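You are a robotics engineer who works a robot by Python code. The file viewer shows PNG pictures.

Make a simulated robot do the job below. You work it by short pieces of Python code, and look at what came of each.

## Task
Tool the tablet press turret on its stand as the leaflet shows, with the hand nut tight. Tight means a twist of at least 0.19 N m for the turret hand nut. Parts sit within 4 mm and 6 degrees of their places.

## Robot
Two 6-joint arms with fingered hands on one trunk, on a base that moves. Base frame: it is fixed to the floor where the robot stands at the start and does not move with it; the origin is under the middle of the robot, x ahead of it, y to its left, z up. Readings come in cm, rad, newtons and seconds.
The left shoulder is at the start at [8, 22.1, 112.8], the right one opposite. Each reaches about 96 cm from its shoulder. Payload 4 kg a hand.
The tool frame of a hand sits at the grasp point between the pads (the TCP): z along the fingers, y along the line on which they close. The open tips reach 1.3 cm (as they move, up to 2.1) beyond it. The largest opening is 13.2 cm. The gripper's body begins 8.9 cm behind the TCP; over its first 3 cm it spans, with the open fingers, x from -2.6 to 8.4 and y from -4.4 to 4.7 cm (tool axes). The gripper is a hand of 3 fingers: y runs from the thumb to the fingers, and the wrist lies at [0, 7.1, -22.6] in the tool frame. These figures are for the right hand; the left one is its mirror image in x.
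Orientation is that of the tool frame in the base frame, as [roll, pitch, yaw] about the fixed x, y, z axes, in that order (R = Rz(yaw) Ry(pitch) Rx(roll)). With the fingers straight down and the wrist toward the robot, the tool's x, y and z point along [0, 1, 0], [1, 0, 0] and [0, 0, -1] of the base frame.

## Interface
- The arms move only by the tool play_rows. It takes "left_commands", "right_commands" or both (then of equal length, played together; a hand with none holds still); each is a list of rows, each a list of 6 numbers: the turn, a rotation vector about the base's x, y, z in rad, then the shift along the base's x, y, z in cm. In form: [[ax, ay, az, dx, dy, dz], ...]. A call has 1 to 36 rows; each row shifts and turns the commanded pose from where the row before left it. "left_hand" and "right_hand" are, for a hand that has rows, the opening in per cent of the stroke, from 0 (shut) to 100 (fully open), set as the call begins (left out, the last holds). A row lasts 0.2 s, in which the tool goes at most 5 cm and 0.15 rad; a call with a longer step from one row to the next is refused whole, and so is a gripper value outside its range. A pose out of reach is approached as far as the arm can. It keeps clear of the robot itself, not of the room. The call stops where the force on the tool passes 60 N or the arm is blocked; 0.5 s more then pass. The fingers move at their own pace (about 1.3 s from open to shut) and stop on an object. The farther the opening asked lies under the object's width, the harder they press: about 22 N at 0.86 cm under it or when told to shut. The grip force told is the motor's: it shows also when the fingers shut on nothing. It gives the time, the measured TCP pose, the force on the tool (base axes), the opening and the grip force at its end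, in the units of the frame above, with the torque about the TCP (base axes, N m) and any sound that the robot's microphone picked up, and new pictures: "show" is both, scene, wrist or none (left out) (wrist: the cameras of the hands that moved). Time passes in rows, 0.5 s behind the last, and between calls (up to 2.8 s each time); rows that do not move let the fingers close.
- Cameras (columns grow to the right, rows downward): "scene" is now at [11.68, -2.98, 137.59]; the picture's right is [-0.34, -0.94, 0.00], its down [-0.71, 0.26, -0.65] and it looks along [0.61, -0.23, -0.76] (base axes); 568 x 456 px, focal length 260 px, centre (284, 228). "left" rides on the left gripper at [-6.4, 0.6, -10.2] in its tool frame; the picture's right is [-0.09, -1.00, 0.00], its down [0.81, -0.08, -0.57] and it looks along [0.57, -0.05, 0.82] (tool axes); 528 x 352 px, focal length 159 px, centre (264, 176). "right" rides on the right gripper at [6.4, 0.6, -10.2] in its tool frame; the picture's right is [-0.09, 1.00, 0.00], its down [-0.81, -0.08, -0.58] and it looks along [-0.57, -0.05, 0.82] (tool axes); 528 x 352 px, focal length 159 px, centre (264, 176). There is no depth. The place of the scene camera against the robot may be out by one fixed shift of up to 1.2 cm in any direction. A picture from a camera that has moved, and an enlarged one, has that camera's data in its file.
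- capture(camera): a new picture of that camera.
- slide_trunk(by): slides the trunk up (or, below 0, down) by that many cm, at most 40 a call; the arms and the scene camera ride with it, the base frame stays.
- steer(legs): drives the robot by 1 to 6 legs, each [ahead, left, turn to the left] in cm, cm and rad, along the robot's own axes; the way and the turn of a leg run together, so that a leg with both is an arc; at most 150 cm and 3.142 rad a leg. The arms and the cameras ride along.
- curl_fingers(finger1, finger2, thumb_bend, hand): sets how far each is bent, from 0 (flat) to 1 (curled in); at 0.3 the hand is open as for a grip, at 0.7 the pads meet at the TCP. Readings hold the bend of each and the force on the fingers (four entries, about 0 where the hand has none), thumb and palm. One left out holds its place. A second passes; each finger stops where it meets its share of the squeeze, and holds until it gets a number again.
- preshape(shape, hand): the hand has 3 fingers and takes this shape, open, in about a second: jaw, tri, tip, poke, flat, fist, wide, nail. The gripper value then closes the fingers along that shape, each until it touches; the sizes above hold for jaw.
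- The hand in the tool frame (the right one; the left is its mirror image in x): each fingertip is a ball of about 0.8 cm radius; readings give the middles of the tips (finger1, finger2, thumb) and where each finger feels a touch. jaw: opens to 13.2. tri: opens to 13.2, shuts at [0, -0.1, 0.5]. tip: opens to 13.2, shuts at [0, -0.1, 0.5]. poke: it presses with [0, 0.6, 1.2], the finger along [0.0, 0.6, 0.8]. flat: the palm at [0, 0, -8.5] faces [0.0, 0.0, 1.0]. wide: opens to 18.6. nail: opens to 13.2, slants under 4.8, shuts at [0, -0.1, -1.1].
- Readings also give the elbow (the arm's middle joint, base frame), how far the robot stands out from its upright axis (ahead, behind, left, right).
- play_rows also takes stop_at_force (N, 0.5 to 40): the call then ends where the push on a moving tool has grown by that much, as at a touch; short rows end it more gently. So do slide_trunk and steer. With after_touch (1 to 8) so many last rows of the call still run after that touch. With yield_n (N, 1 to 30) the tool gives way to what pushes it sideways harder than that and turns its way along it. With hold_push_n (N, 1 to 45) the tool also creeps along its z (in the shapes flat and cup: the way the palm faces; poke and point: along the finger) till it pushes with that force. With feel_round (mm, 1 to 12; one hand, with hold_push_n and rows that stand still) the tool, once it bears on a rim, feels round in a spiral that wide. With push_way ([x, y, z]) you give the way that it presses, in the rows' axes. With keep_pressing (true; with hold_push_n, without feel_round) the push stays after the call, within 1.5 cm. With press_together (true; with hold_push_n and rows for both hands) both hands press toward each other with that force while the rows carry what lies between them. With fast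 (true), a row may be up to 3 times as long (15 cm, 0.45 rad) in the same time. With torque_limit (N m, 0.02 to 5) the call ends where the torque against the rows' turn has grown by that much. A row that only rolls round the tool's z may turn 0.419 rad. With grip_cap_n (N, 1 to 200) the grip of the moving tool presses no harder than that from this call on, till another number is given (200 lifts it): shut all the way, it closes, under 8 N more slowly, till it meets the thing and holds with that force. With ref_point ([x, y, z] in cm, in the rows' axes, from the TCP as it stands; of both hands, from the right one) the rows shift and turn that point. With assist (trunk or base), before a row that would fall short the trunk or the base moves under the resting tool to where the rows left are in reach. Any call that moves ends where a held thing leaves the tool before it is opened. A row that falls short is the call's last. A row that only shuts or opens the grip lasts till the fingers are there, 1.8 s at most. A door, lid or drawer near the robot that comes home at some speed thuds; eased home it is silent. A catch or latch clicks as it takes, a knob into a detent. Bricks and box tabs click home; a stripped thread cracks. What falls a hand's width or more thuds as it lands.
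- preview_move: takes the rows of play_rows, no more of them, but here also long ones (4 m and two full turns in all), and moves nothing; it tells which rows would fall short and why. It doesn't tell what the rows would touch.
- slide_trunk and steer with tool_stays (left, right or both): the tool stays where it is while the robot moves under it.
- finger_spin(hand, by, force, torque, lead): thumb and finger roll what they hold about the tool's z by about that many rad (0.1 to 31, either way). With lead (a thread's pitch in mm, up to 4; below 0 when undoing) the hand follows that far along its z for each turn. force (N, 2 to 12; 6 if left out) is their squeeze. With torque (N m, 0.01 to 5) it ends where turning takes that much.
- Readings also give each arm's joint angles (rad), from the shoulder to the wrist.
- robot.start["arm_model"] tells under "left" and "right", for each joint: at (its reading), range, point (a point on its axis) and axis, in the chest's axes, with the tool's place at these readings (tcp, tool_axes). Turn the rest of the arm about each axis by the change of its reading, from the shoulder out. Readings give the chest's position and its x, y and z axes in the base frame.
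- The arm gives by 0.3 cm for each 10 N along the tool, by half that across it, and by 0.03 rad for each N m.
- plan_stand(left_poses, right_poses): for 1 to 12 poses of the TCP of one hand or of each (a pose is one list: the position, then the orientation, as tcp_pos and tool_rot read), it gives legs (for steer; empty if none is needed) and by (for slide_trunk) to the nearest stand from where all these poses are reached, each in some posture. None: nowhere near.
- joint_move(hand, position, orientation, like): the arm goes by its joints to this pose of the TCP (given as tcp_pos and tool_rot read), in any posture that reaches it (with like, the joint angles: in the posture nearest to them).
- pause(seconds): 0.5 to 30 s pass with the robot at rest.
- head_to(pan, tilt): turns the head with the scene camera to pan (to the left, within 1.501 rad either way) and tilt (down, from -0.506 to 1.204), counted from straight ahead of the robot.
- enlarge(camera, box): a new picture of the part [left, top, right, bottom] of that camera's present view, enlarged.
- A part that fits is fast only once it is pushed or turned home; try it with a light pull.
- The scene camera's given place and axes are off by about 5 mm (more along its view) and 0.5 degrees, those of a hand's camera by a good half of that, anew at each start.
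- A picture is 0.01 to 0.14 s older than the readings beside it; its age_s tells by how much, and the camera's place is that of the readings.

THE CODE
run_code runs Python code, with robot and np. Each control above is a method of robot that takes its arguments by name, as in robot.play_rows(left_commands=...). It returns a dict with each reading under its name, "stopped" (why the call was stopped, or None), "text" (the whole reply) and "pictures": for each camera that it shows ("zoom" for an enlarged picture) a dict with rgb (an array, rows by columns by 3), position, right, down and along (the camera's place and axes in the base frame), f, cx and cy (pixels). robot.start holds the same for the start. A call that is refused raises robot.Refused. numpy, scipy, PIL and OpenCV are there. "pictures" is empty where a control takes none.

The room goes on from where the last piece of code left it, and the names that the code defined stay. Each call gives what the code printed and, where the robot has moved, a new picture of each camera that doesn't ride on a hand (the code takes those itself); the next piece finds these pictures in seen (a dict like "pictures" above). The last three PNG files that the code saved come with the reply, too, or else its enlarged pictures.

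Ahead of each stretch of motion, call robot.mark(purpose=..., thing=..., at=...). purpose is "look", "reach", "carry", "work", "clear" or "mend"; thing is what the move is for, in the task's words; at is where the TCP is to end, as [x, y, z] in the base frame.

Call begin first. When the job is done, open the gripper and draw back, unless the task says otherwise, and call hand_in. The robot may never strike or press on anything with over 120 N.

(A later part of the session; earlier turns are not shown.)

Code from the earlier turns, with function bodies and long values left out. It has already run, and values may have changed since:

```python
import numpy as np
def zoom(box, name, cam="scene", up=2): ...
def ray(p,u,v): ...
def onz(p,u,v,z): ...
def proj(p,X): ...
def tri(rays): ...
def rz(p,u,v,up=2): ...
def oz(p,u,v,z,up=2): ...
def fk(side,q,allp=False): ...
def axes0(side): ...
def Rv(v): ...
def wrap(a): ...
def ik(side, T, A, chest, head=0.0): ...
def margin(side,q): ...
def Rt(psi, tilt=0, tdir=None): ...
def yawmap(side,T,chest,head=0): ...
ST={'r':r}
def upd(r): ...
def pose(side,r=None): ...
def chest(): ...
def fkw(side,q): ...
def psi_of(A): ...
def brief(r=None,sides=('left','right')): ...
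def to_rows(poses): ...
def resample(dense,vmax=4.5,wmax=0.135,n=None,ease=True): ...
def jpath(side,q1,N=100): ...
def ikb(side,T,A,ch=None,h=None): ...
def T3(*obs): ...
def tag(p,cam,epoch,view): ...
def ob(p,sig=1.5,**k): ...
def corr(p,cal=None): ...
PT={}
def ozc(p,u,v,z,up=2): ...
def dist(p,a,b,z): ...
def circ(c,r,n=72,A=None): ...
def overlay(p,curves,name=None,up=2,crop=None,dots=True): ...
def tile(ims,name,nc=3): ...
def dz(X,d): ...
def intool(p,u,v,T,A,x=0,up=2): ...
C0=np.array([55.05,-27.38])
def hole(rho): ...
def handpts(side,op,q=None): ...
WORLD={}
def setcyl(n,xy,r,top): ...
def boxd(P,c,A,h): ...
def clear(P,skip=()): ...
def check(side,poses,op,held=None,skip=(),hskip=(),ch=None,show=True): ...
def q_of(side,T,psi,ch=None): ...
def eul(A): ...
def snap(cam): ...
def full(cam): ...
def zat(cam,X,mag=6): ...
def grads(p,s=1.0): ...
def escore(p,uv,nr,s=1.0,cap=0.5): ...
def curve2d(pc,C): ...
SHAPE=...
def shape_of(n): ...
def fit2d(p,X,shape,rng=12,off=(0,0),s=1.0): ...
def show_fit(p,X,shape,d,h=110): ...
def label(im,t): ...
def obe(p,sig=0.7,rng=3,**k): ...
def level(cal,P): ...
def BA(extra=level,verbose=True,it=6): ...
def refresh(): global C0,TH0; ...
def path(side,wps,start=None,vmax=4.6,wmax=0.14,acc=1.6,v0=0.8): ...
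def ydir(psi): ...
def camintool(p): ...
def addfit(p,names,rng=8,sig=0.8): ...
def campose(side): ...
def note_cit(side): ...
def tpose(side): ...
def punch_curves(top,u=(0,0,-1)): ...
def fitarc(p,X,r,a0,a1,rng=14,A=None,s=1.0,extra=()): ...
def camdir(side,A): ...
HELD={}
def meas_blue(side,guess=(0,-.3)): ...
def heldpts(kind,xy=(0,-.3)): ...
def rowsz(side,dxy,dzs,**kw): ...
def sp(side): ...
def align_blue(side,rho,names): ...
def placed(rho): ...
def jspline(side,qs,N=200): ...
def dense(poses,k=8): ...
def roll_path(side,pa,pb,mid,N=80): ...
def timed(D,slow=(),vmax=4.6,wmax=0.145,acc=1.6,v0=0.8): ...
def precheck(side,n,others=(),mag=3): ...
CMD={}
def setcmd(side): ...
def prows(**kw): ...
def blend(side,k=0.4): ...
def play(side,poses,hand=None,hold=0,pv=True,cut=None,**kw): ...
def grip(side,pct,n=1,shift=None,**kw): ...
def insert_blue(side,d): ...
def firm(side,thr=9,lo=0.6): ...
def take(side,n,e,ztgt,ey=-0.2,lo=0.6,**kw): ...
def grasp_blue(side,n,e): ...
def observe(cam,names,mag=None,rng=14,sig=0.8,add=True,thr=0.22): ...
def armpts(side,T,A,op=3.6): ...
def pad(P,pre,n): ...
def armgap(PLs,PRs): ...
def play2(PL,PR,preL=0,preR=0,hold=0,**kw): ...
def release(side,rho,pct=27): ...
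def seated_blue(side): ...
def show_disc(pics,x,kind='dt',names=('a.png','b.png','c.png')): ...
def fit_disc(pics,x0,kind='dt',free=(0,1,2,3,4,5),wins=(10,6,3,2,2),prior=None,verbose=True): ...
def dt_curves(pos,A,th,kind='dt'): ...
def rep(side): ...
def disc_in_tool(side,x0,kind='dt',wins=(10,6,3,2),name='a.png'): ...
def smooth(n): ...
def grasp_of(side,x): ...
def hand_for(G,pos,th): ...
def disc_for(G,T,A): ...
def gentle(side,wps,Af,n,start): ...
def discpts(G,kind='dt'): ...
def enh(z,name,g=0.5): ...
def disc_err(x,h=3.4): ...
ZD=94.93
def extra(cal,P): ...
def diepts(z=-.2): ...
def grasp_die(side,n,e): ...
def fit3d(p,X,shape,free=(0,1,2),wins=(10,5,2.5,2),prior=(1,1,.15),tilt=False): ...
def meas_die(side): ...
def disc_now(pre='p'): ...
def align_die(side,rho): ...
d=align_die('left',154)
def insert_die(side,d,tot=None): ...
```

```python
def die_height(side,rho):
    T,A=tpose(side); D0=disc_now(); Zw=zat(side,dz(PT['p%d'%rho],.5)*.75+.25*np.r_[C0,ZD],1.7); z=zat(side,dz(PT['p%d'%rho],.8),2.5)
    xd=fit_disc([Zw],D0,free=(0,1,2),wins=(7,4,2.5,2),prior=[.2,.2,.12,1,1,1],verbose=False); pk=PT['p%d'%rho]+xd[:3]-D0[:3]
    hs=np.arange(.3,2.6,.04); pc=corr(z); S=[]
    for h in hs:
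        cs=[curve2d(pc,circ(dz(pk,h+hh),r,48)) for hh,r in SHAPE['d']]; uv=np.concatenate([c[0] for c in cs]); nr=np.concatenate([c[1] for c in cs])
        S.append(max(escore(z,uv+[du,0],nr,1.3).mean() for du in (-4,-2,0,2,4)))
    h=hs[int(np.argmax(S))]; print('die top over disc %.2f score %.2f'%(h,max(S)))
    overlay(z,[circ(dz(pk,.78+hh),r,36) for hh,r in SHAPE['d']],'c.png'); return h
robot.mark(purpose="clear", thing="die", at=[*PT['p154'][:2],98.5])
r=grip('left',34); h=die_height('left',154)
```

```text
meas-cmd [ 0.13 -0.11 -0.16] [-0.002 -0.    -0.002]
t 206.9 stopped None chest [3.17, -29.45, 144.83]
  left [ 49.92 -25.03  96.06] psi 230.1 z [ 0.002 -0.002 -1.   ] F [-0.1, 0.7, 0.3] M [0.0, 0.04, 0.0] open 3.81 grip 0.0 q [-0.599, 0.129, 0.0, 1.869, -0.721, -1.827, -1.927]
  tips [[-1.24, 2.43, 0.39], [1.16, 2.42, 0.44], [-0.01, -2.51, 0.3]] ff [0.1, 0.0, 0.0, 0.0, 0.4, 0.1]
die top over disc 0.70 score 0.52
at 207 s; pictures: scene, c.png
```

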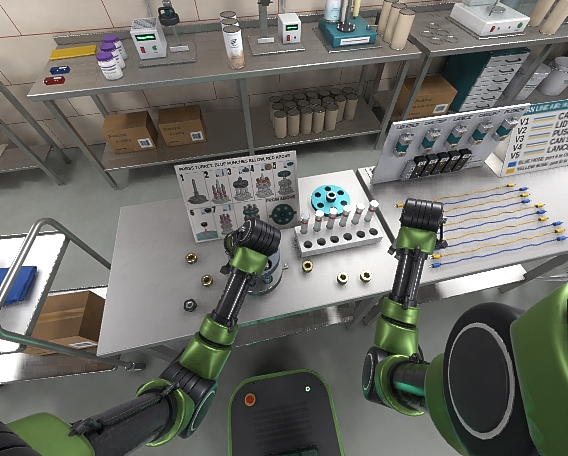

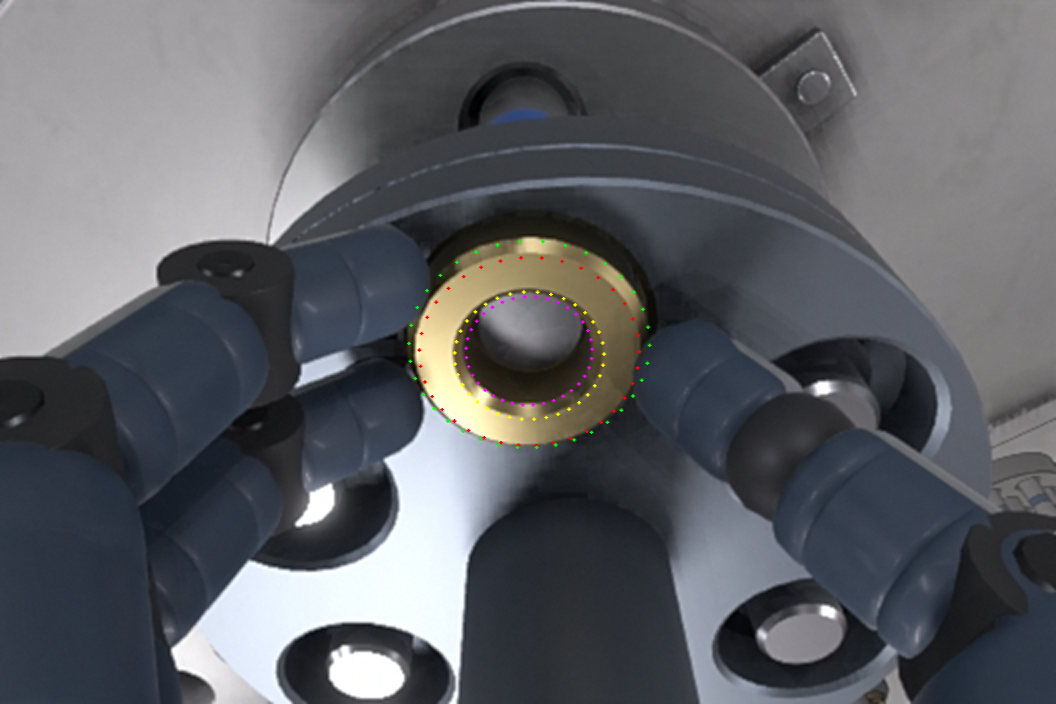

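```python
def die_in(rho): setcyl('D%d'%rho,PT['p%d'%rho],1.9,PT['p%d'%rho][2]+.75)
die_in(154); T,A=CMD['left']
g=PT['dL2'][:2]+0.1*ydir(205); zg=PT['dL2'][2]-0.2
P=path('left',[[T[0],T[1],97.6,230,.9],[49.5,-19.5,98.4,226],[56,-9.5,95,213],[*g,86.3,205,3],[*g,zg,205,1.1]],start=CMD['left'])
m,j,b=check('left',P,5.5); assert m>0.05 and min(v[0] for k,v in b.items() if k not in('D154','disc'))>0.4
robot.mark(purpose="reach", thing="die", at=[*g,zg])
r=play('left',P,hand=42)
e=precheck('left','dL2',mag=2.5)
```

```text
left n 17 margin 0.16@2 jump 0.13 [('disc', -0.05, 0), ('dL2', 0.79, 16), ('table', 0.83, 16), ('D154', 0.93, 0), ('hex', 1.62, 0), ('thread', 2.38, 1)]
   meas-cmd [ 0.18 -0.25  0.1 ] [-0.006 -0.    -0.001]
t 210.7 stopped None chest [3.4, -29.38, 144.85]
  left [63.49 -3.94 82.44] psi 204.9 z [ 0.001 -0.003 -1.   ] F [0.0, 0.0, 0.1] M [0.01, -0.02, 0.0] open 5.57 grip 0.1 q [0.003, 0.216, 0.0, 1.356, -0.328, -0.944, -2.608]
tcp [63.55 -4.06 82.54] dL2 in tool [-0.08 -0.1  -0.1 ] [[-1.16, 3.56, 0.55], [1.22, 3.55, 0.55], [0.08, -3.7, 0.38]]
at 211 s; pictures: scene, a.png
```

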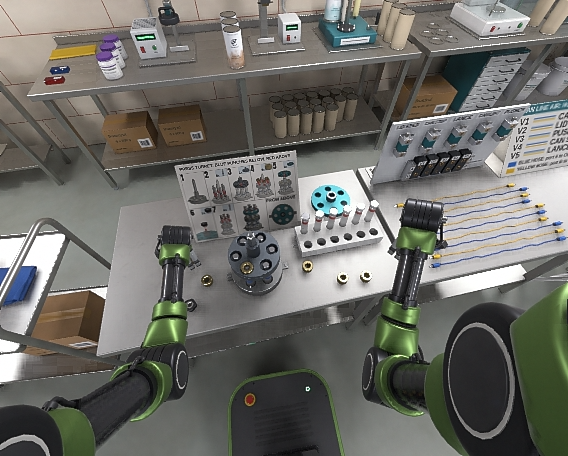

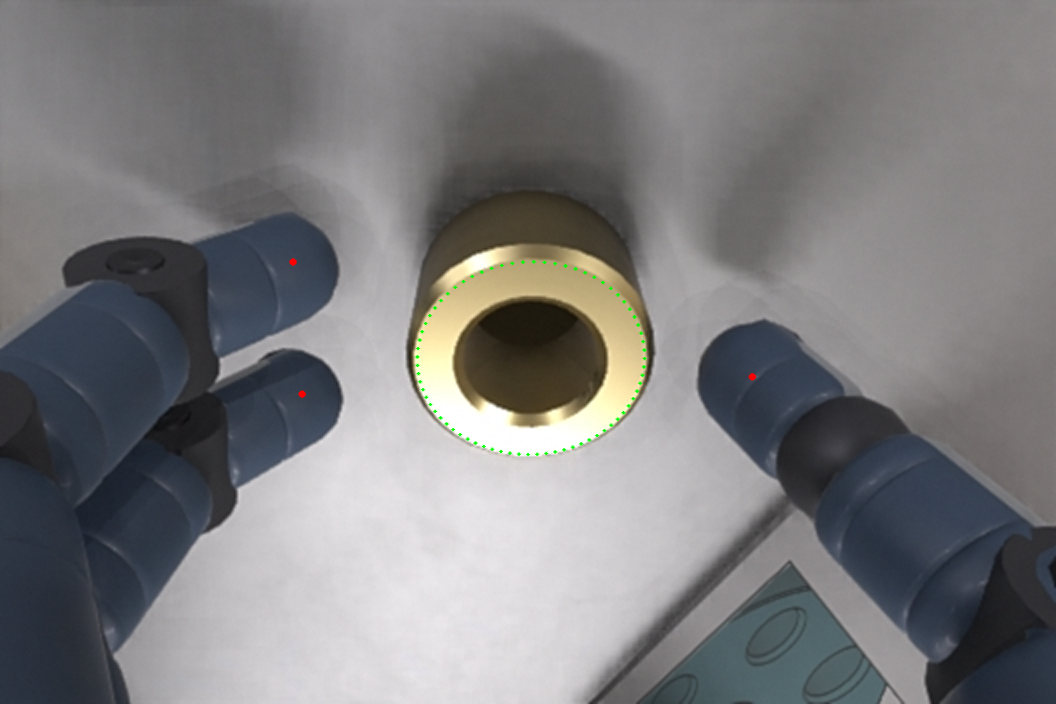

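```python
T,A=grasp_die('left','dL2',e)
g=PT['p94'][:2]+0.1*ydir(179)
P=path('left',[[T[0],T[1],84.5,205,1.5],[60,-6.5,92,199],[56.5,-13,98.2,188],[54.9,-19.5,98.5,181,2.5],[*g,97.7,179,1.2]],start=(T,A))
m,j,b=check('left',P,3.4,diepts(),hskip=('table',)); assert m>0.05 and min(v[0] for v in b.values())>0.3
robot.mark(purpose="carry", thing="die", at=[*g,96.3])
r=play('left',P,hold=1); rep('left')
d=align_die('left',94)
```

```text
meas-cmd [ 0.08 -0.16  0.03] [-0.004 -0.    -0.001]
t 212.6 stopped None chest [3.42, -29.38, 144.85]
  left [63.46 -3.94 82.41] psi 204.9 z [ 0.001 -0.003 -1.   ] F [0.5, 0.5, 0.4] M [0.01, 0.0, -0.01] open 3.13 grip 6.9 q [0.003, 0.216, 0.0, 1.356, -0.328, -0.944, -2.608]
  tips [[-1.29, 2.16, 0.53], [1.18, 1.99, 0.52], [0.1, -2.63, 0.44]] ff [3.4, 3.2, 0.1, 0.0, 6.7, 0.0]
ztop -0.13231577955002705
left n 13 margin 0.14@7 jump 0.16 [('h:disc', 0.59, 12), ('table', 0.87, 0), ('D154', 0.94, 12), ('disc', 1.42, 12), ('h:hub', 1.81, 12), ('h:D154', 1.96, 12)]
   meas-cmd [ 0.08 -0.11 -0.27] [0.001 0.002 0.004]
t 215.6 stopped None chest [3.37, -29.43, 144.85]
  left [ 54.51 -21.89  97.63] psi 179.2 z [-0.003  0.001 -1.   ] F [0.4, -0.5, -1.3] M [0.02, 0.0, -0.04] open 3.07 grip 9.9 q [-0.384, 0.091, 0.0, 1.962, -0.234, -1.393, -2.817]
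   F [0.4, -0.5, -1.3] M [0.02, 0.0, -0.04] grip 9.9 open 3.07 ff [5.2, 4.4, 0.0, 0.0, 9.0, 0.0] 
   tips [[-1.29, 2.16, 0.53], [1.18, 1.99, 0.52], [-0.02, -2.53, 0.29]] touch [[-0.91, 1.57, 0.45], [0.74, 1.49, 0.51], [-0.05, -1.88, 0.36]] bend [0.62, 0.63, 0.59]
fit [ 55.181 -27.792  94.807   0.      0.     33.815] n 474 median 0.36
disc seen off by [ 0.13 -0.21 -0.19]
die in tool [-0.06 -0.03 -0.13] 3d [-0.15 -0.01 -0.29] tilt [ 0.016 -0.016] sc 0.55
pocket - die [ 0.12 -0.16 -2.75] 3d [ 0.14 -0.25 -2.91]
at 216 s; pictures: scene, b.png
```

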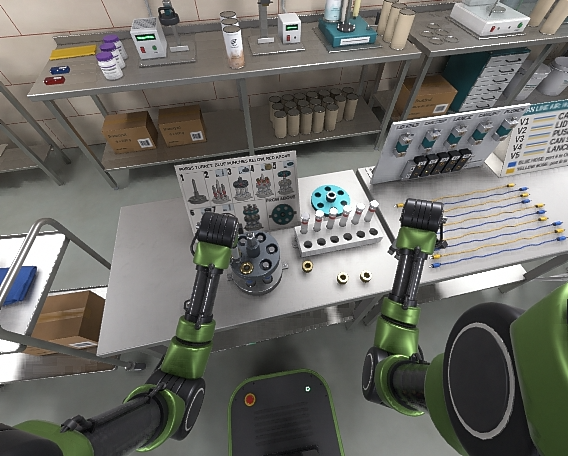

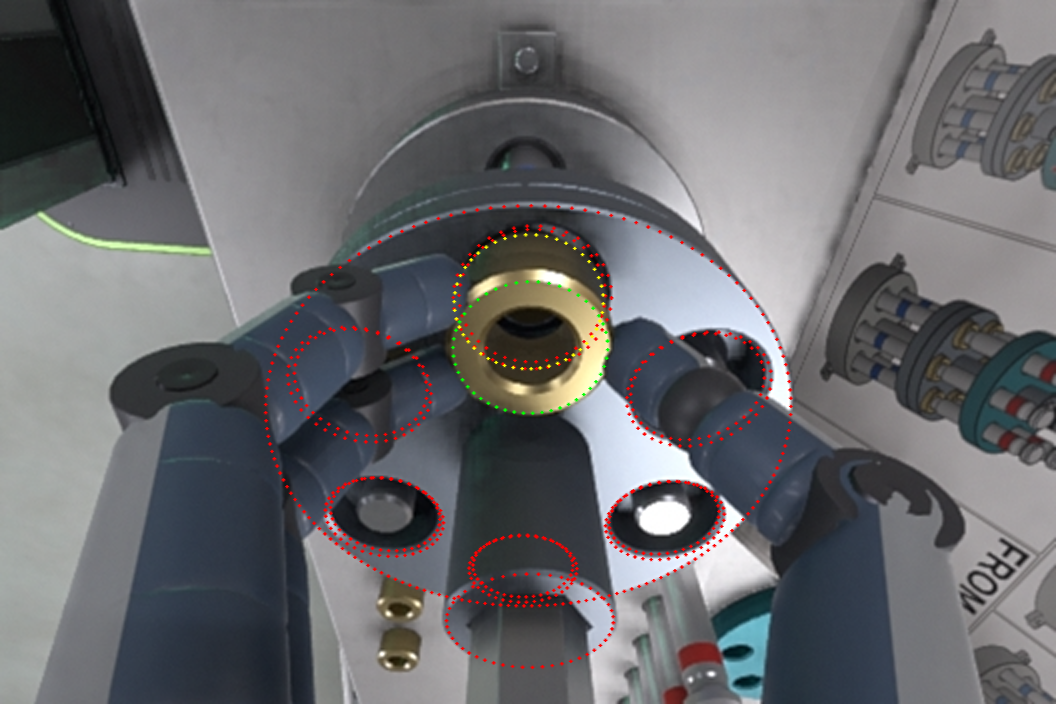

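```python
def align_die(side,rho):
    D0=disc_now(); Zw=zat(side,dz(PT['p%d'%rho],.5)*.75+.25*np.r_[C0,ZD],1.7)
    xd=fit_disc([Zw],D0,free=(0,1,2),wins=(7,4,2.5,2),prior=[.2,.2,.12,1,1,1],verbose=False); off=xd[:3]-D0[:3]
    X,x,im=meas_die(side); pk=PT['p%d'%rho]+off; d=pk-X; d3=pk-x[:3]; print('disc seen off by',off.round(2),'pocket - die',d.round(2),'3d',d3.round(2))
    overlay(Zw,[np.concatenate(dt_curves(xd[:3],np.eye(3),xd[5])),circ(X,1.72,48),circ(dz(X,-2.2),1.905,48)],'b.png')
    return d
def insert_die(side,d,**kw):
    tot=-d[2]+HELD['ztop']-1.25; n=int(np.ceil((tot-.12)/.2))
    r=prows(**{side+'_commands':[[0,0,0,d[0]*.7,d[1]*.7,-.04],[0,0,0,d[0]*.3,d[1]*.3,-.08]]+[[0,0,0,0,0,-(tot-.12)/n]]*n},stop_at_force=7,**kw); brief(sides=[side]); rep(side)
    d2=align_die(side,insert_die.rho); h=-d2[2]+HELD['ztop']; print('tcp over disc %.2f'%h); return h
insert_die.rho=94
h=insert_die('left',np.array([.12,-.14,d[2]+.08]),yield_n=1.5)
print(ST['r']['text'].split('\n')[0:3])
```

```text
t 217.7 stopped None chest [3.35, -29.42, 144.85]
  left [ 54.79 -21.97  96.26] psi 179.2 z [-0.004  0.001 -1.   ] F [-0.4, 1.4, -1.1] M [0.03, 0.0, -0.02] open 3.11 grip 9.9 q [-0.386, 0.084, 0.0, 1.93, -0.237, -1.356, -2.805]
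   F [-0.4, 1.4, -1.1] M [0.03, 0.0, -0.02] grip 9.9 open 3.11 ff [5.6, 5.4, 0.0, 0.1, 8.9, 0.0] 
   tips [[-1.29, 2.16, 0.53], [1.18, 1.99, 0.52], [-0.02, -2.53, 0.29]] touch [[-0.98, 1.61, 0.46], [0.93, 1.62, 0.73], [-0.06, -1.87, 0.42]] bend [0.62, 0.63, 0.59]
die in tool [-0.06 -0.01 -0.13] 3d [-0.14  0.01 -0.29] tilt [ 0.033 -0.013] sc 0.55
disc seen off by [ 0.04 -0.07  0.06] pocket - die [-0.04  0.12 -1.33] 3d [-0.02  0.03 -1.49]
tcp over disc 1.20
['clock: 217.7', 'left_tcp_pos: [54.79, -21.97, 96.26]', 'left_tool_rot: [3.138, 0.001, -1.585]']
at 218 s; pictures: scene, b.png
```

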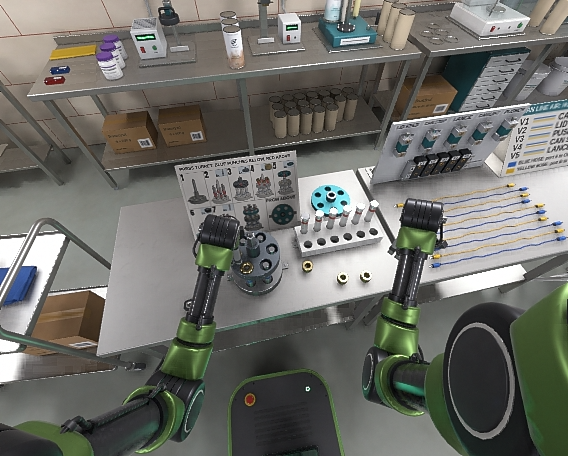

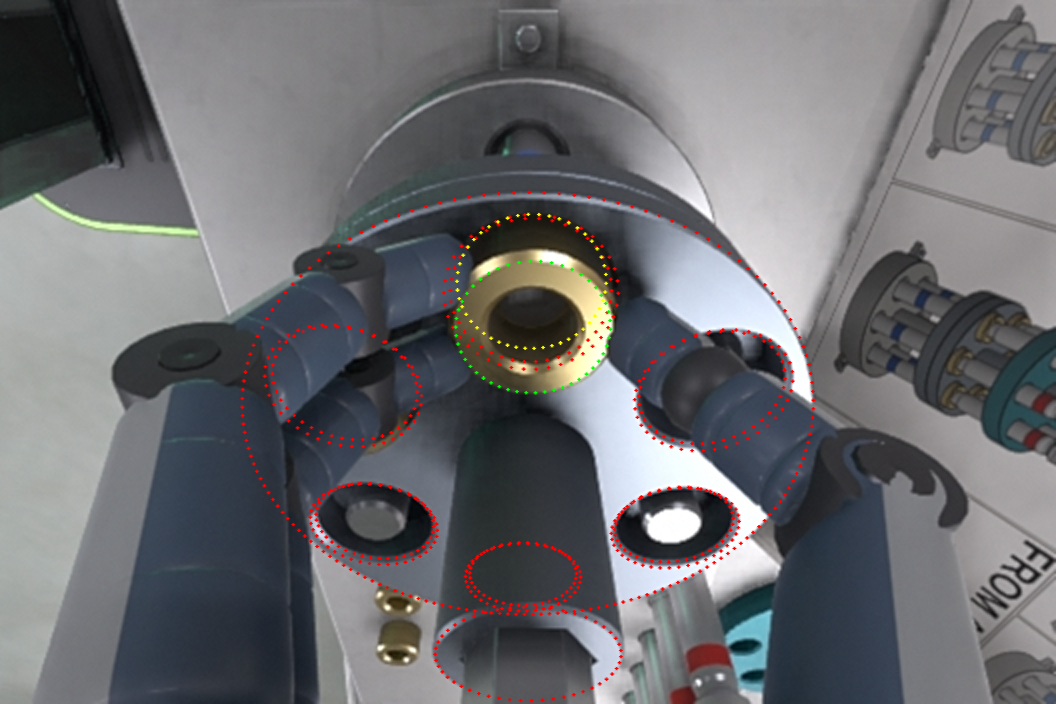

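```python
robot.mark(purpose="clear", thing="die", at=[*PT['p94'][:2],98.5])
r=grip('left',34,n=2); h=die_height('left',94); assert h<0.95
die_in(94); T,A=CMD['left']
PL=path('left',[[T[0],T[1],97.7,179,.9],[54,-15,98.6,186],[50,0,98.5,215],[48,9,98,232]],start=CMD['left'])
m,j,b=check('left',PL,4.4); assert m>0.05 and min(v[0] for k,v in b.items() if k not in('D94','disc','D154'))>0.4
g=PT['dR3'][:2]+0.1*ydir(132); zg=PT['dR3'][2]-0.25
PR=path('right',[[*g,87,132,3],[*g,zg,132,1.1]],start=CMD['right'])
m,j,b=check('right',PR,5.5); assert m>0.05 and min(v[0] for k,v in b.items())>0.4
robot.mark(purpose="reach", thing="die", at=[*g,zg])
r=play2(PL,PR,preR=2,right_hand=42)
e=precheck('right','dR3',mag=2.5)
```

```text
meas-cmd [ 0.13  0.13 -0.15] [-0. -0.  0.]
t 219.6 stopped None chest [3.24, -29.45, 144.72]
  left [ 54.81 -21.85  96.18] psi 179.2 z [-0.003  0.001 -1.   ] F [1.5, -0.1, 0.2] M [-0.03, -0.05, 0.0] open 3.87 grip 0.0 q [-0.384, 0.082, 0.0, 1.929, -0.236, -1.353, -2.806]
  tips [[-1.16, 2.59, 0.42], [1.18, 2.53, 0.35], [0.02, -2.39, 0.24]] ff [0.0, 0.1, 0.0, 0.0, 0.6, 0.0]
die top over disc 0.66 score 0.49
left n 13 margin 0.15@4 jump 0.09 [('D154', -0.22, 0), ('disc', -0.03, 0), ('D94', 0.43, 0), ('hex', 1.38, 0), ('thread', 2.14, 0), ('hub', 2.58, 0)]
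right n 11 margin 0.30@0 jump 0.07 [('table', 0.79, 10), ('dR3', 0.79, 10), ('dR2', 2.22, 10), ('rack', 7.93, 10), ('dR1', 14.79, 10), ('r5', 14.8, 6)]
arm gap (np.float64(28.746416286242265), 1) rows 12
   meas-cmd [0.1  0.22 0.07] [ 0.005 -0.005 -0.003]
   meas-cmd [-0.16  0.15 -0.12] [ 0.001  0.003 -0.003]
t 223.2 stopped None chest [3.23, -29.43, 144.66]
  left [48.14  9.13 98.13] psi 231.8 z [ 0.004  0.007 -1.   ] F [0.5, 0.1, -0.3] M [0.01, 0.02, -0.01] open 4.5 grip 0.0 q [0.311, -0.03, 0.0, 2.115, -0.37, -1.473, -2.634]
  right [ 46.71 -65.3   82.48] psi 131.9 z [-0.002  0.001 -1.   ] F [0.3, -0.2, -0.5] M [0.02, 0.01, 0.02] open 5.58 grip 0.1 q [0.279, -0.164, 0.0, 1.784, -0.412, -1.044, -2.471]
tcp [ 46.72 -65.25  82.28] dR3 in tool [-0.08 -0.31 -0.37] [[1.12, 3.48, 0.48], [-1.14, 3.52, 0.5], [0.05, -3.77, 0.43]]
at 223 s; pictures: scene, c.png, a.png
```

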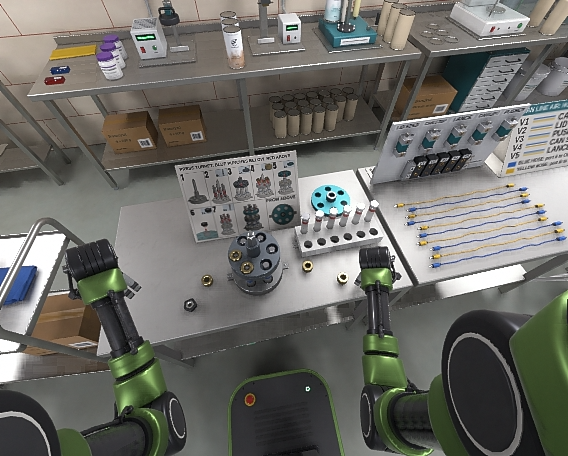

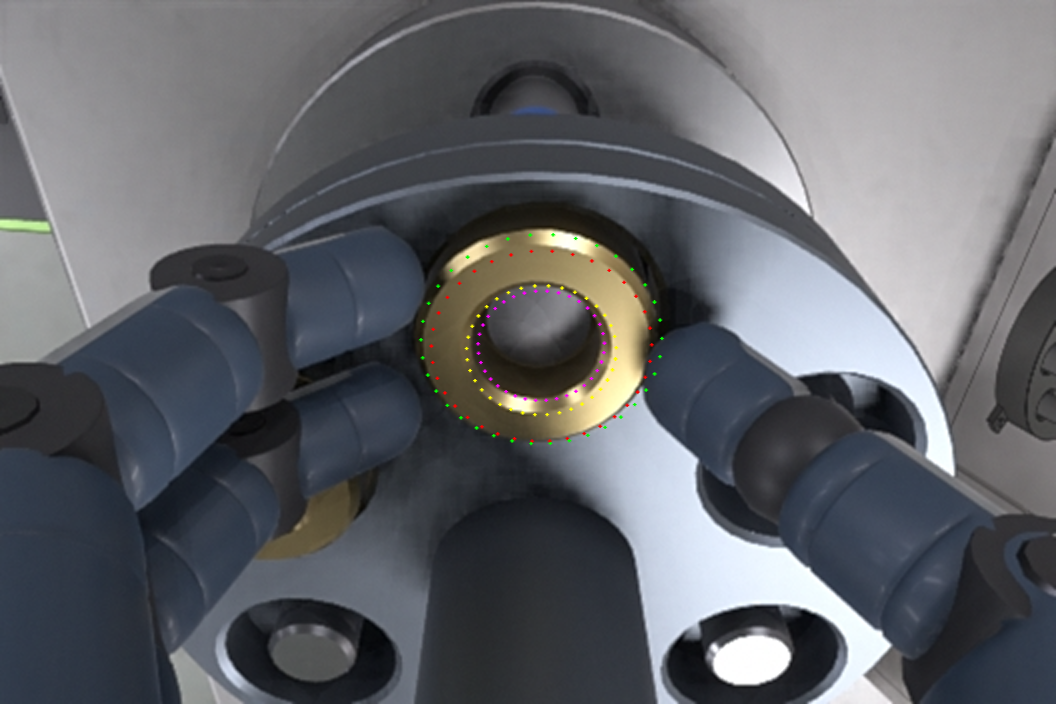

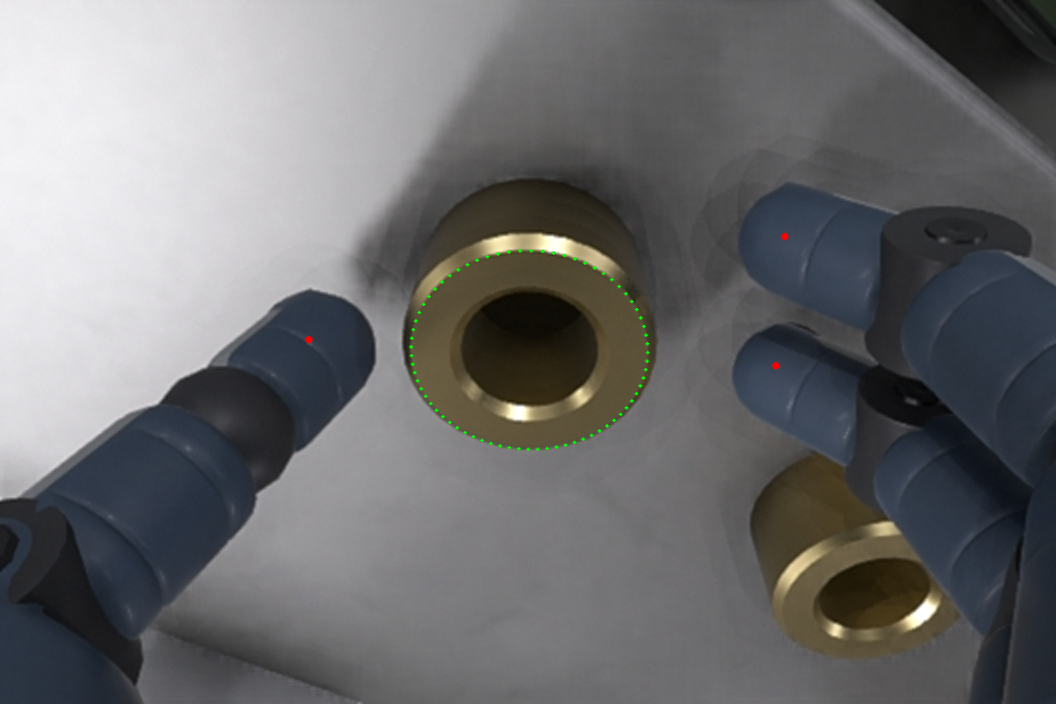

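```python
def grasp_die(side,n,e):
    T,A=tpose(side); z0=T[2]; z1=pose(side)[0][2]; ez=e[2]+(z1-z0)/2
    sh=A@np.array([e[0] if abs(e[0])>0.15 else 0,(e[1]+.1) if abs(e[1]+.1)>0.25 else 0,(ez+.25) if abs(ez+.25)>0.2 else 0])
    r=grip(side,0,n=7,shift=sh,grip_cap_n=10) if np.abs(sh).max()>0 else grip(side,0,n=2,grip_cap_n=10)
    firm(side,thr=5,lo=2.8); WORLD.pop(n,None)
    zz=[tpose(side)[0][2],pose(side)[0][2]]+([z0,z1] if not np.abs(sh).max()>0 else []); HELD['ztop']=float(np.mean(zz)-PT[n][2]); print('ztop %.2f'%HELD['ztop']); return CMD[side]
T,A=grasp_die('right','dR3',e)
g=PT['p214'][:2]+0.1*ydir(138)
P=path('right',[[T[0],T[1],84.8,132,1.5],[46.5,-57,92,134],[47,-43,98.3,137],[48.8,-33.5,98.5,138,2.8],[*g,97.65,138,1.2]],start=(T,A))
m,j,b=check('right',P,3.4,diepts(),hskip=('table',)); assert m>0.05 and min(v[0] for v in b.values())>0.3
robot.mark(purpose="carry", thing="die", at=[*g,96.3])
r=play('right',P,hold=1); rep('right')
d=align_die('right',214)
```

```text
meas-cmd [-0.09  0.07 -0.12] [ 0.001  0.002 -0.002]
t 225.6 stopped None chest [3.25, -29.44, 144.66]
  right [ 46.72 -65.32  82.43] psi 131.9 z [-0.004  0.003 -1.   ] F [-0.4, 0.4, 0.1] M [0.02, -0.01, 0.01] open 3.2 grip 10.5 q [0.279, -0.164, 0.0, 1.782, -0.412, -1.042, -2.471]
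  tips [[1.22, 1.84, 0.53], [-1.21, 1.94, 0.47], [0.0, -2.8, 0.38]] ff [4.2, 4.7, 0.0, 0.1, 8.9, 0.0]
ztop -0.29
right n 17 margin 0.19@13 jump 0.12 [('h:disc', 0.54, 16), ('table', 0.74, 0), ('D154', 1.05, 16), ('disc', 1.37, 16), ('h:hub', 1.78, 16), ('h:D154', 1.94, 16)]
   meas-cmd [ 0.03  0.06 -0.09] [-0.002 -0.001  0.   ]
t 229.4 stopped None chest [3.27, -29.32, 144.66]
  right [ 50.27 -30.65  97.37] psi 138.0 z [ 0.002 -0.    -1.   ] F [-0.5, 0.1, -1.2] M [0.01, -0.02, -0.01] open 3.2 grip 10.5 q [-0.642, 0.162, 0.0, 1.869, -0.709, -1.803, -2.011]
   F [-0.5, 0.1, -1.2] M [0.01, -0.02, -0.01] grip 10.5 open 3.2 ff [4.3, 4.8, 0.0, 0.1, 8.6, 0.0] 
   tips [[1.22, 1.84, 0.53], [-1.21, 1.94, 0.47], [0.04, -2.8, 0.3]] touch [[0.81, 1.28, 0.54], [-0.84, 1.38, 0.51], [0.12, -2.17, 0.37]] bend [0.64, 0.64, 0.58]
die in tool [-0.18 -0.23 -0.29] 3d [-0.09 -0.21 -0.43] tilt [-0.031 -0.008] sc 0.50
disc seen off by [ 0.06  0.06 -0.01] pocket - die [-0.18 -0.05 -2.87] 3d [-0.11  0.01 -3.01]
at 229 s; pictures: scene, b.png
```

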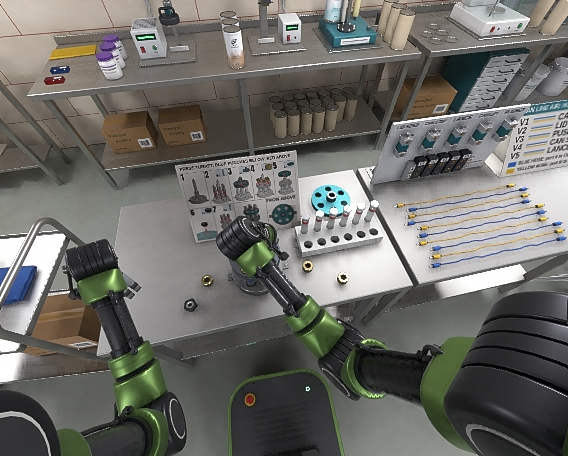

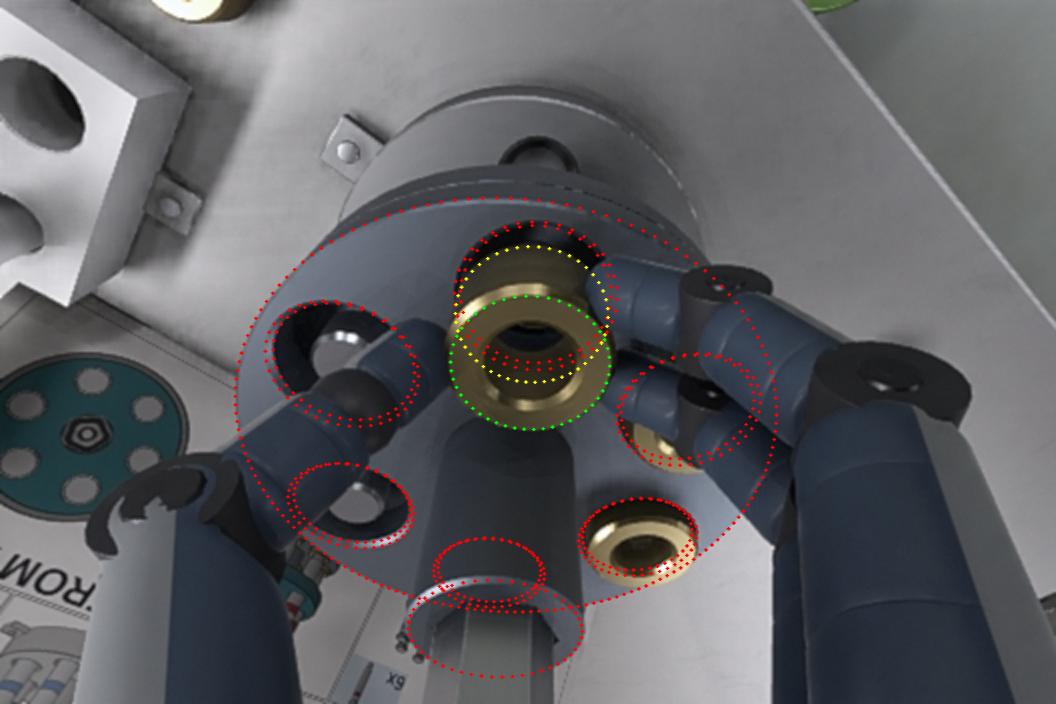

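```python
_align=align_die
def align_die(side,rho):
    D0=disc_now(); Zw=zat(side,dz(PT['p%d'%rho],.5)*.75+.25*np.r_[C0,ZD],1.7)
    xd=fit_disc([Zw],D0,free=(0,1,2),wins=(7,4,2.5,2),prior=[.2,.2,.12,1,1,1],verbose=False); off=xd[:3]-D0[:3]
    X,x,im=meas_die(side); pk=PT['p%d'%rho]+off; d=pk-X; d3=pk-x[:3]; print('disc seen off by',off.round(2),'pocket - die',d.round(2),'3d',d3.round(2))
    overlay(Zw,[np.concatenate(dt_curves(xd[:3],np.eye(3),xd[5])),circ(X,1.72,48),circ(dz(X,-2.2),1.905,48)],'b.png')
    return np.r_[(d[:2]+d3[:2])/2,d[2]]
def finish_die(side,rho,d):
    insert_die.rho=rho; h=insert_die(side,d,yield_n=1.5); assert h<1.5,'not in'
    robot.mark(purpose="clear", thing="die", at=[*PT['p%d'%rho][:2],98.5])
    r=grip(side,34,n=1); h=die_height(side,rho); assert h<0.95,'not home'
    die_in(rho); return CMD[side]
T,A=finish_die('right',214,np.array([-.145,-.02,d[2]]))
g=PT['dR2'][:2]+0.15*ydir(155); zg=PT['dR2'][2]-0.25
P=path('right',[[T[0],T[1],97.7,138,.9],[48,-36,98.4,140],[46.8,-48,94,150],[*g,86.3,155,3],[*g,zg,155,1.1]],start=CMD['right'])
m,j,b=check('right',P,5.5); assert m>0.05 and min(v[0] for k,v in b.items() if k not in('D154','D214','disc'))>0.4
robot.mark(purpose="reach", thing="die", at=[*g,zg])
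r=play('right',P[:4],hold=0) if False else None
r=play('right',P,hand=40)
e=precheck('right','dR2',mag=2.5)
```

```text
t 231.6 stopped None chest [3.27, -29.31, 144.66]
  right [ 50.1  -30.64  96.16] psi 138.1 z [ 0.002 -0.    -1.   ] F [0.6, 0.4, -0.9] M [0.02, 0.01, 0.03] open 3.2 grip 9.2 q [-0.642, 0.147, 0.0, 1.85, -0.703, -1.777, -1.988]
   F [0.6, 0.4, -0.9] M [0.02, 0.01, 0.03] grip 9.2 open 3.2 ff [4.6, 6.2, 0.1, 0.0, 9.3, 0.0] 
   tips [[1.22, 1.84, 0.53], [-1.21, 1.94, 0.47], [0.04, -2.8, 0.3]] touch [[0.77, 1.26, 0.5], [-0.99, 1.4, 0.67], [0.05, -2.27, 0.3]] bend [0.64, 0.64, 0.58]
die in tool [-0.18 -0.22 -0.29] 3d [-0.1  -0.21 -0.43] tilt [-0.022 -0.008] sc 0.46
disc seen off by [0.11 0.15 0.03] pocket - die [-0.02  0.01 -1.53] 3d [ 0.05  0.06 -1.67]
tcp over disc 1.24
   meas-cmd [ 0.01 -0.01  0.02] [ 0.  0. -0.]
t 233.2 stopped None chest [3.26, -29.31, 144.66]
  right [ 50.11 -30.64  96.18] psi 138.1 z [ 0.002 -0.    -1.   ] F [0.9, -1.1, 0.7] M [0.01, 0.04, -0.04] open 4.64 grip 0.1 q [-0.642, 0.147, 0.0, 1.85, -0.702, -1.777, -1.99]
  tips [[1.21, 3.05, 0.51], [-1.12, 3.16, 0.51], [0.04, -3.05, 0.44]] ff [1.5, 0.1, 0.1, 0.0, 0.0, 0.0]
die top over disc 0.74 score 0.42
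right n 16 margin 0.20@2 jump 0.14 [('disc', -0.01, 0), ('D154', 0.08, 0), ('D214', 0.68, 0), ('dR2', 0.74, 15), ('table', 0.78, 15), ('hex', 1.45, 0)]
   meas-cmd [ 0.07 -0.09  0.05] [ 0.008 -0.001 -0.008]
t 236.7 stopped None chest [3.22, -29.34, 144.81]
  right [ 47.36 -57.06  82.38] psi 154.6 z [ 0.002  0.005 -1.   ] F [0.1, -0.4, -0.7] M [-0.04, 0.01, -0.04] open 5.23 grip 0.0 q [0.099, -0.222, 0.0, 1.836, -0.265, -0.963, -2.71]
tcp [ 47.4  -57.14  82.44] dR2 in tool [-0.1  -0.13 -0.2 ] [[1.23, 3.43, 0.49], [-1.17, 3.45, 0.54], [0.01, -3.45, 0.39]]
at 237 s; pictures: scene, b.png, c.png, a.png
```

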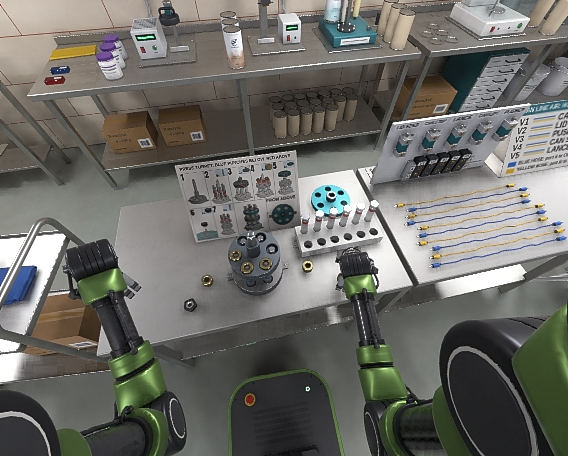

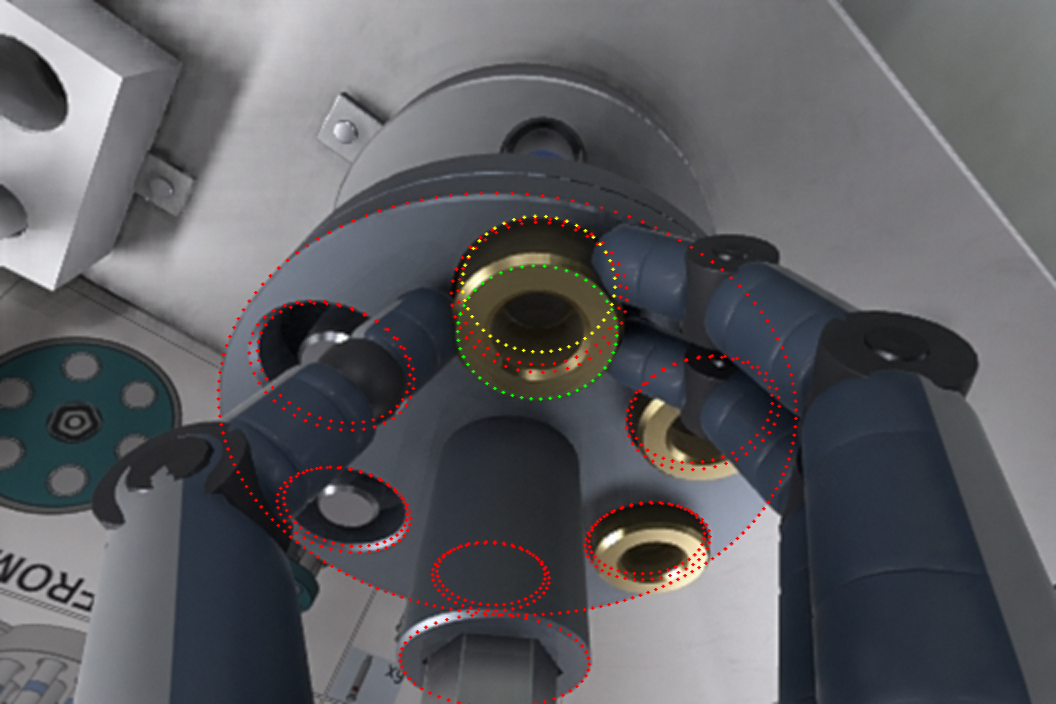

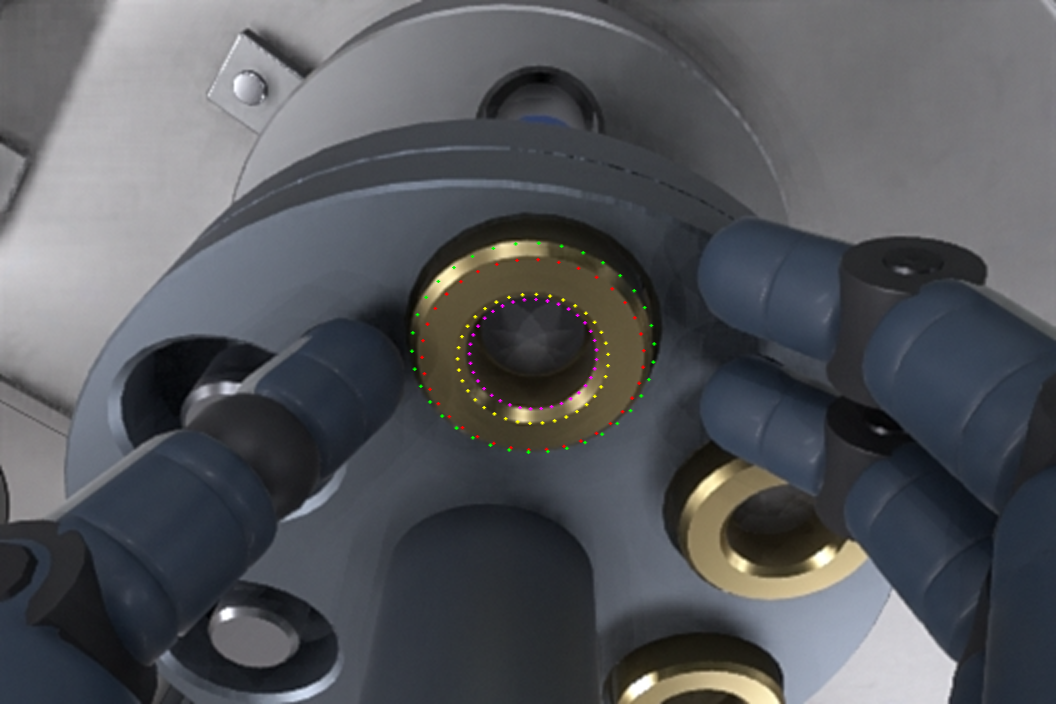

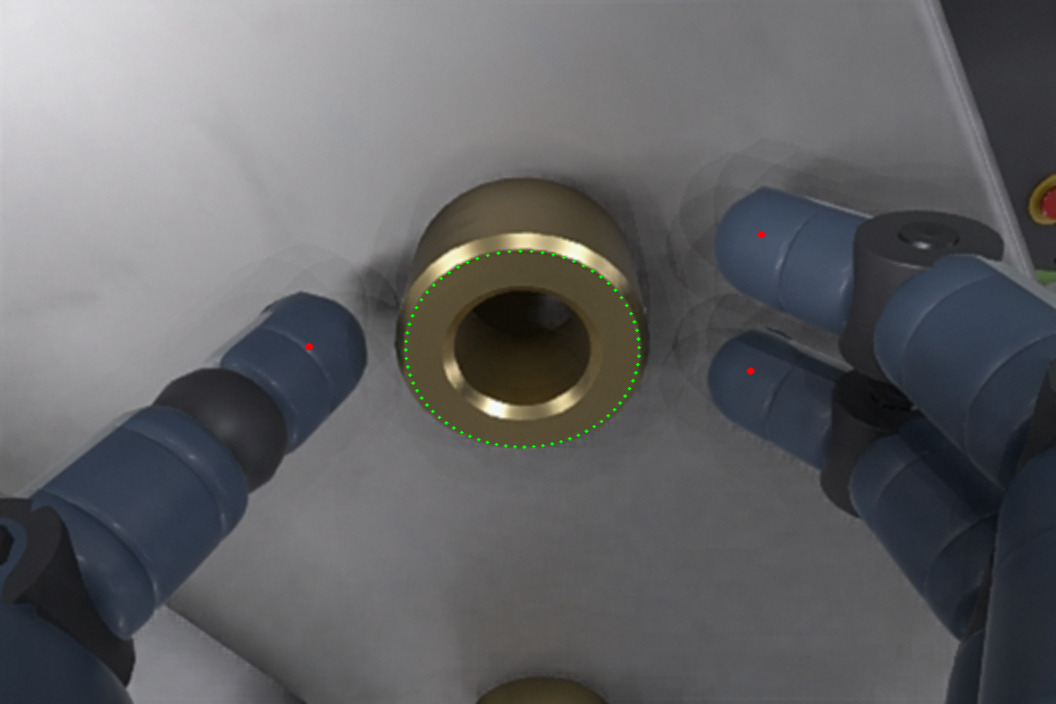

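```python
def insert_die(side,d,**kw):
    tot=-d[2]+HELD['ztop']-1.36; n=int(np.ceil((tot-.12)/.2))
    r=prows(**{side+'_commands':[[0,0,0,d[0]*.7,d[1]*.7,-.04],[0,0,0,d[0]*.3,d[1]*.3,-.08]]+[[0,0,0,0,0,-(tot-.12)/n]]*n},stop_at_force=7,**kw); brief(sides=[side]); rep(side)
    d2=align_die(side,insert_die.rho); h=-d2[2]+HELD['ztop']; print('tcp over disc %.2f'%h); return h
def finish_die(side,rho,d):
    insert_die.rho=rho; h=insert_die(side,d,yield_n=1.5); assert h<1.56,'not in'
    robot.mark(purpose="clear", thing="die", at=[*PT['p%d'%rho][:2],98.5])
    r=grip(side,32,n=1); h=die_height(side,rho); assert h<0.95,'not home'
    die_in(rho); return CMD[side]
T,A=grasp_die('right','dR2',e)
g=PT['p274'][:2]-(Rt(189)@[-.12,-.2,0])[:2]
P=path('right',[[T[0],T[1],84.8,155,1.5],[49,-52,92,164],[53,-42,98.3,180],[55,-36,98.5,187,2.5],[*g,97.75,189,1.2]],start=(T,A))
m,j,b=check('right',P,3.4,diepts(),hskip=('table',)); assert m>0.05 and min(v[0] for v in b.values())>0.3
robot.mark(purpose="carry", thing="die", at=[*g,96.3])
r=play('right',P,hold=1); rep('right')
d=align_die('right',274)
```

```text
meas-cmd [ 0.04 -0.06 -0.  ] [ 0.005 -0.    -0.005]
t 238.6 stopped None chest [3.24, -29.35, 144.81]
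  right [ 47.36 -57.07  82.35] psi 154.5 z [ 0.     0.007 -1.   ] F [-0.2, -0.9, 0.2] M [0.01, 0.01, -0.01] open 3.08 grip 7.7 q [0.101, -0.222, 0.0, 1.834, -0.265, -0.962, -2.71]
  tips [[1.23, 2.05, 0.55], [-1.21, 2.04, 0.53], [-0.05, -2.62, 0.43]] ff [2.5, 3.4, 0.1, 0.1, 6.1, 0.0]
ztop -0.25
right n 14 margin 0.08@10 jump 0.09 [('h:disc', 0.64, 13), ('table', 0.8, 0), ('D214', 0.99, 13), ('disc', 1.47, 13), ('h:D214', 1.92, 13), ('h:hub', 1.95, 13)]
   meas-cmd [-0.11  0.2  -0.06] [-0.003  0.003 -0.001]
t 242.2 stopped None chest [3.29, -29.36, 144.65]
  right [ 55.19 -33.42  97.7 ] psi 188.8 z [-0.003 -0.005 -1.   ] F [-0.5, -1.0, -2.1] M [-0.01, -0.02, 0.01] open 2.96 grip 10.2 q [-0.424, 0.126, 0.0, 1.923, -0.182, -1.374, -2.896]
   F [-0.5, -1.0, -2.1] M [-0.01, -0.02, 0.01] grip 10.2 open 2.96 ff [4.8, 5.0, 0.1, 0.0, 9.6, 0.0] 
   tips [[1.18, 1.99, 0.5], [-1.21, 2.04, 0.53], [-0.01, -2.49, 0.45]] touch [[0.88, 1.52, 0.57], [-0.84, 1.6, 0.48], [-0.01, -1.84, 0.41]] bend [0.63, 0.62, 0.6]
die in tool [-0.11  0.01 -0.25] 3d [-0.04  0.02 -0.38] tilt [-0.03  -0.014] sc 0.52
disc seen off by [-0.01  0.14 -0.  ] pocket - die [ 0.3  -0.02 -2.94] 3d [ 0.3   0.05 -3.07]
at 242 s; pictures: scene, b.png
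```

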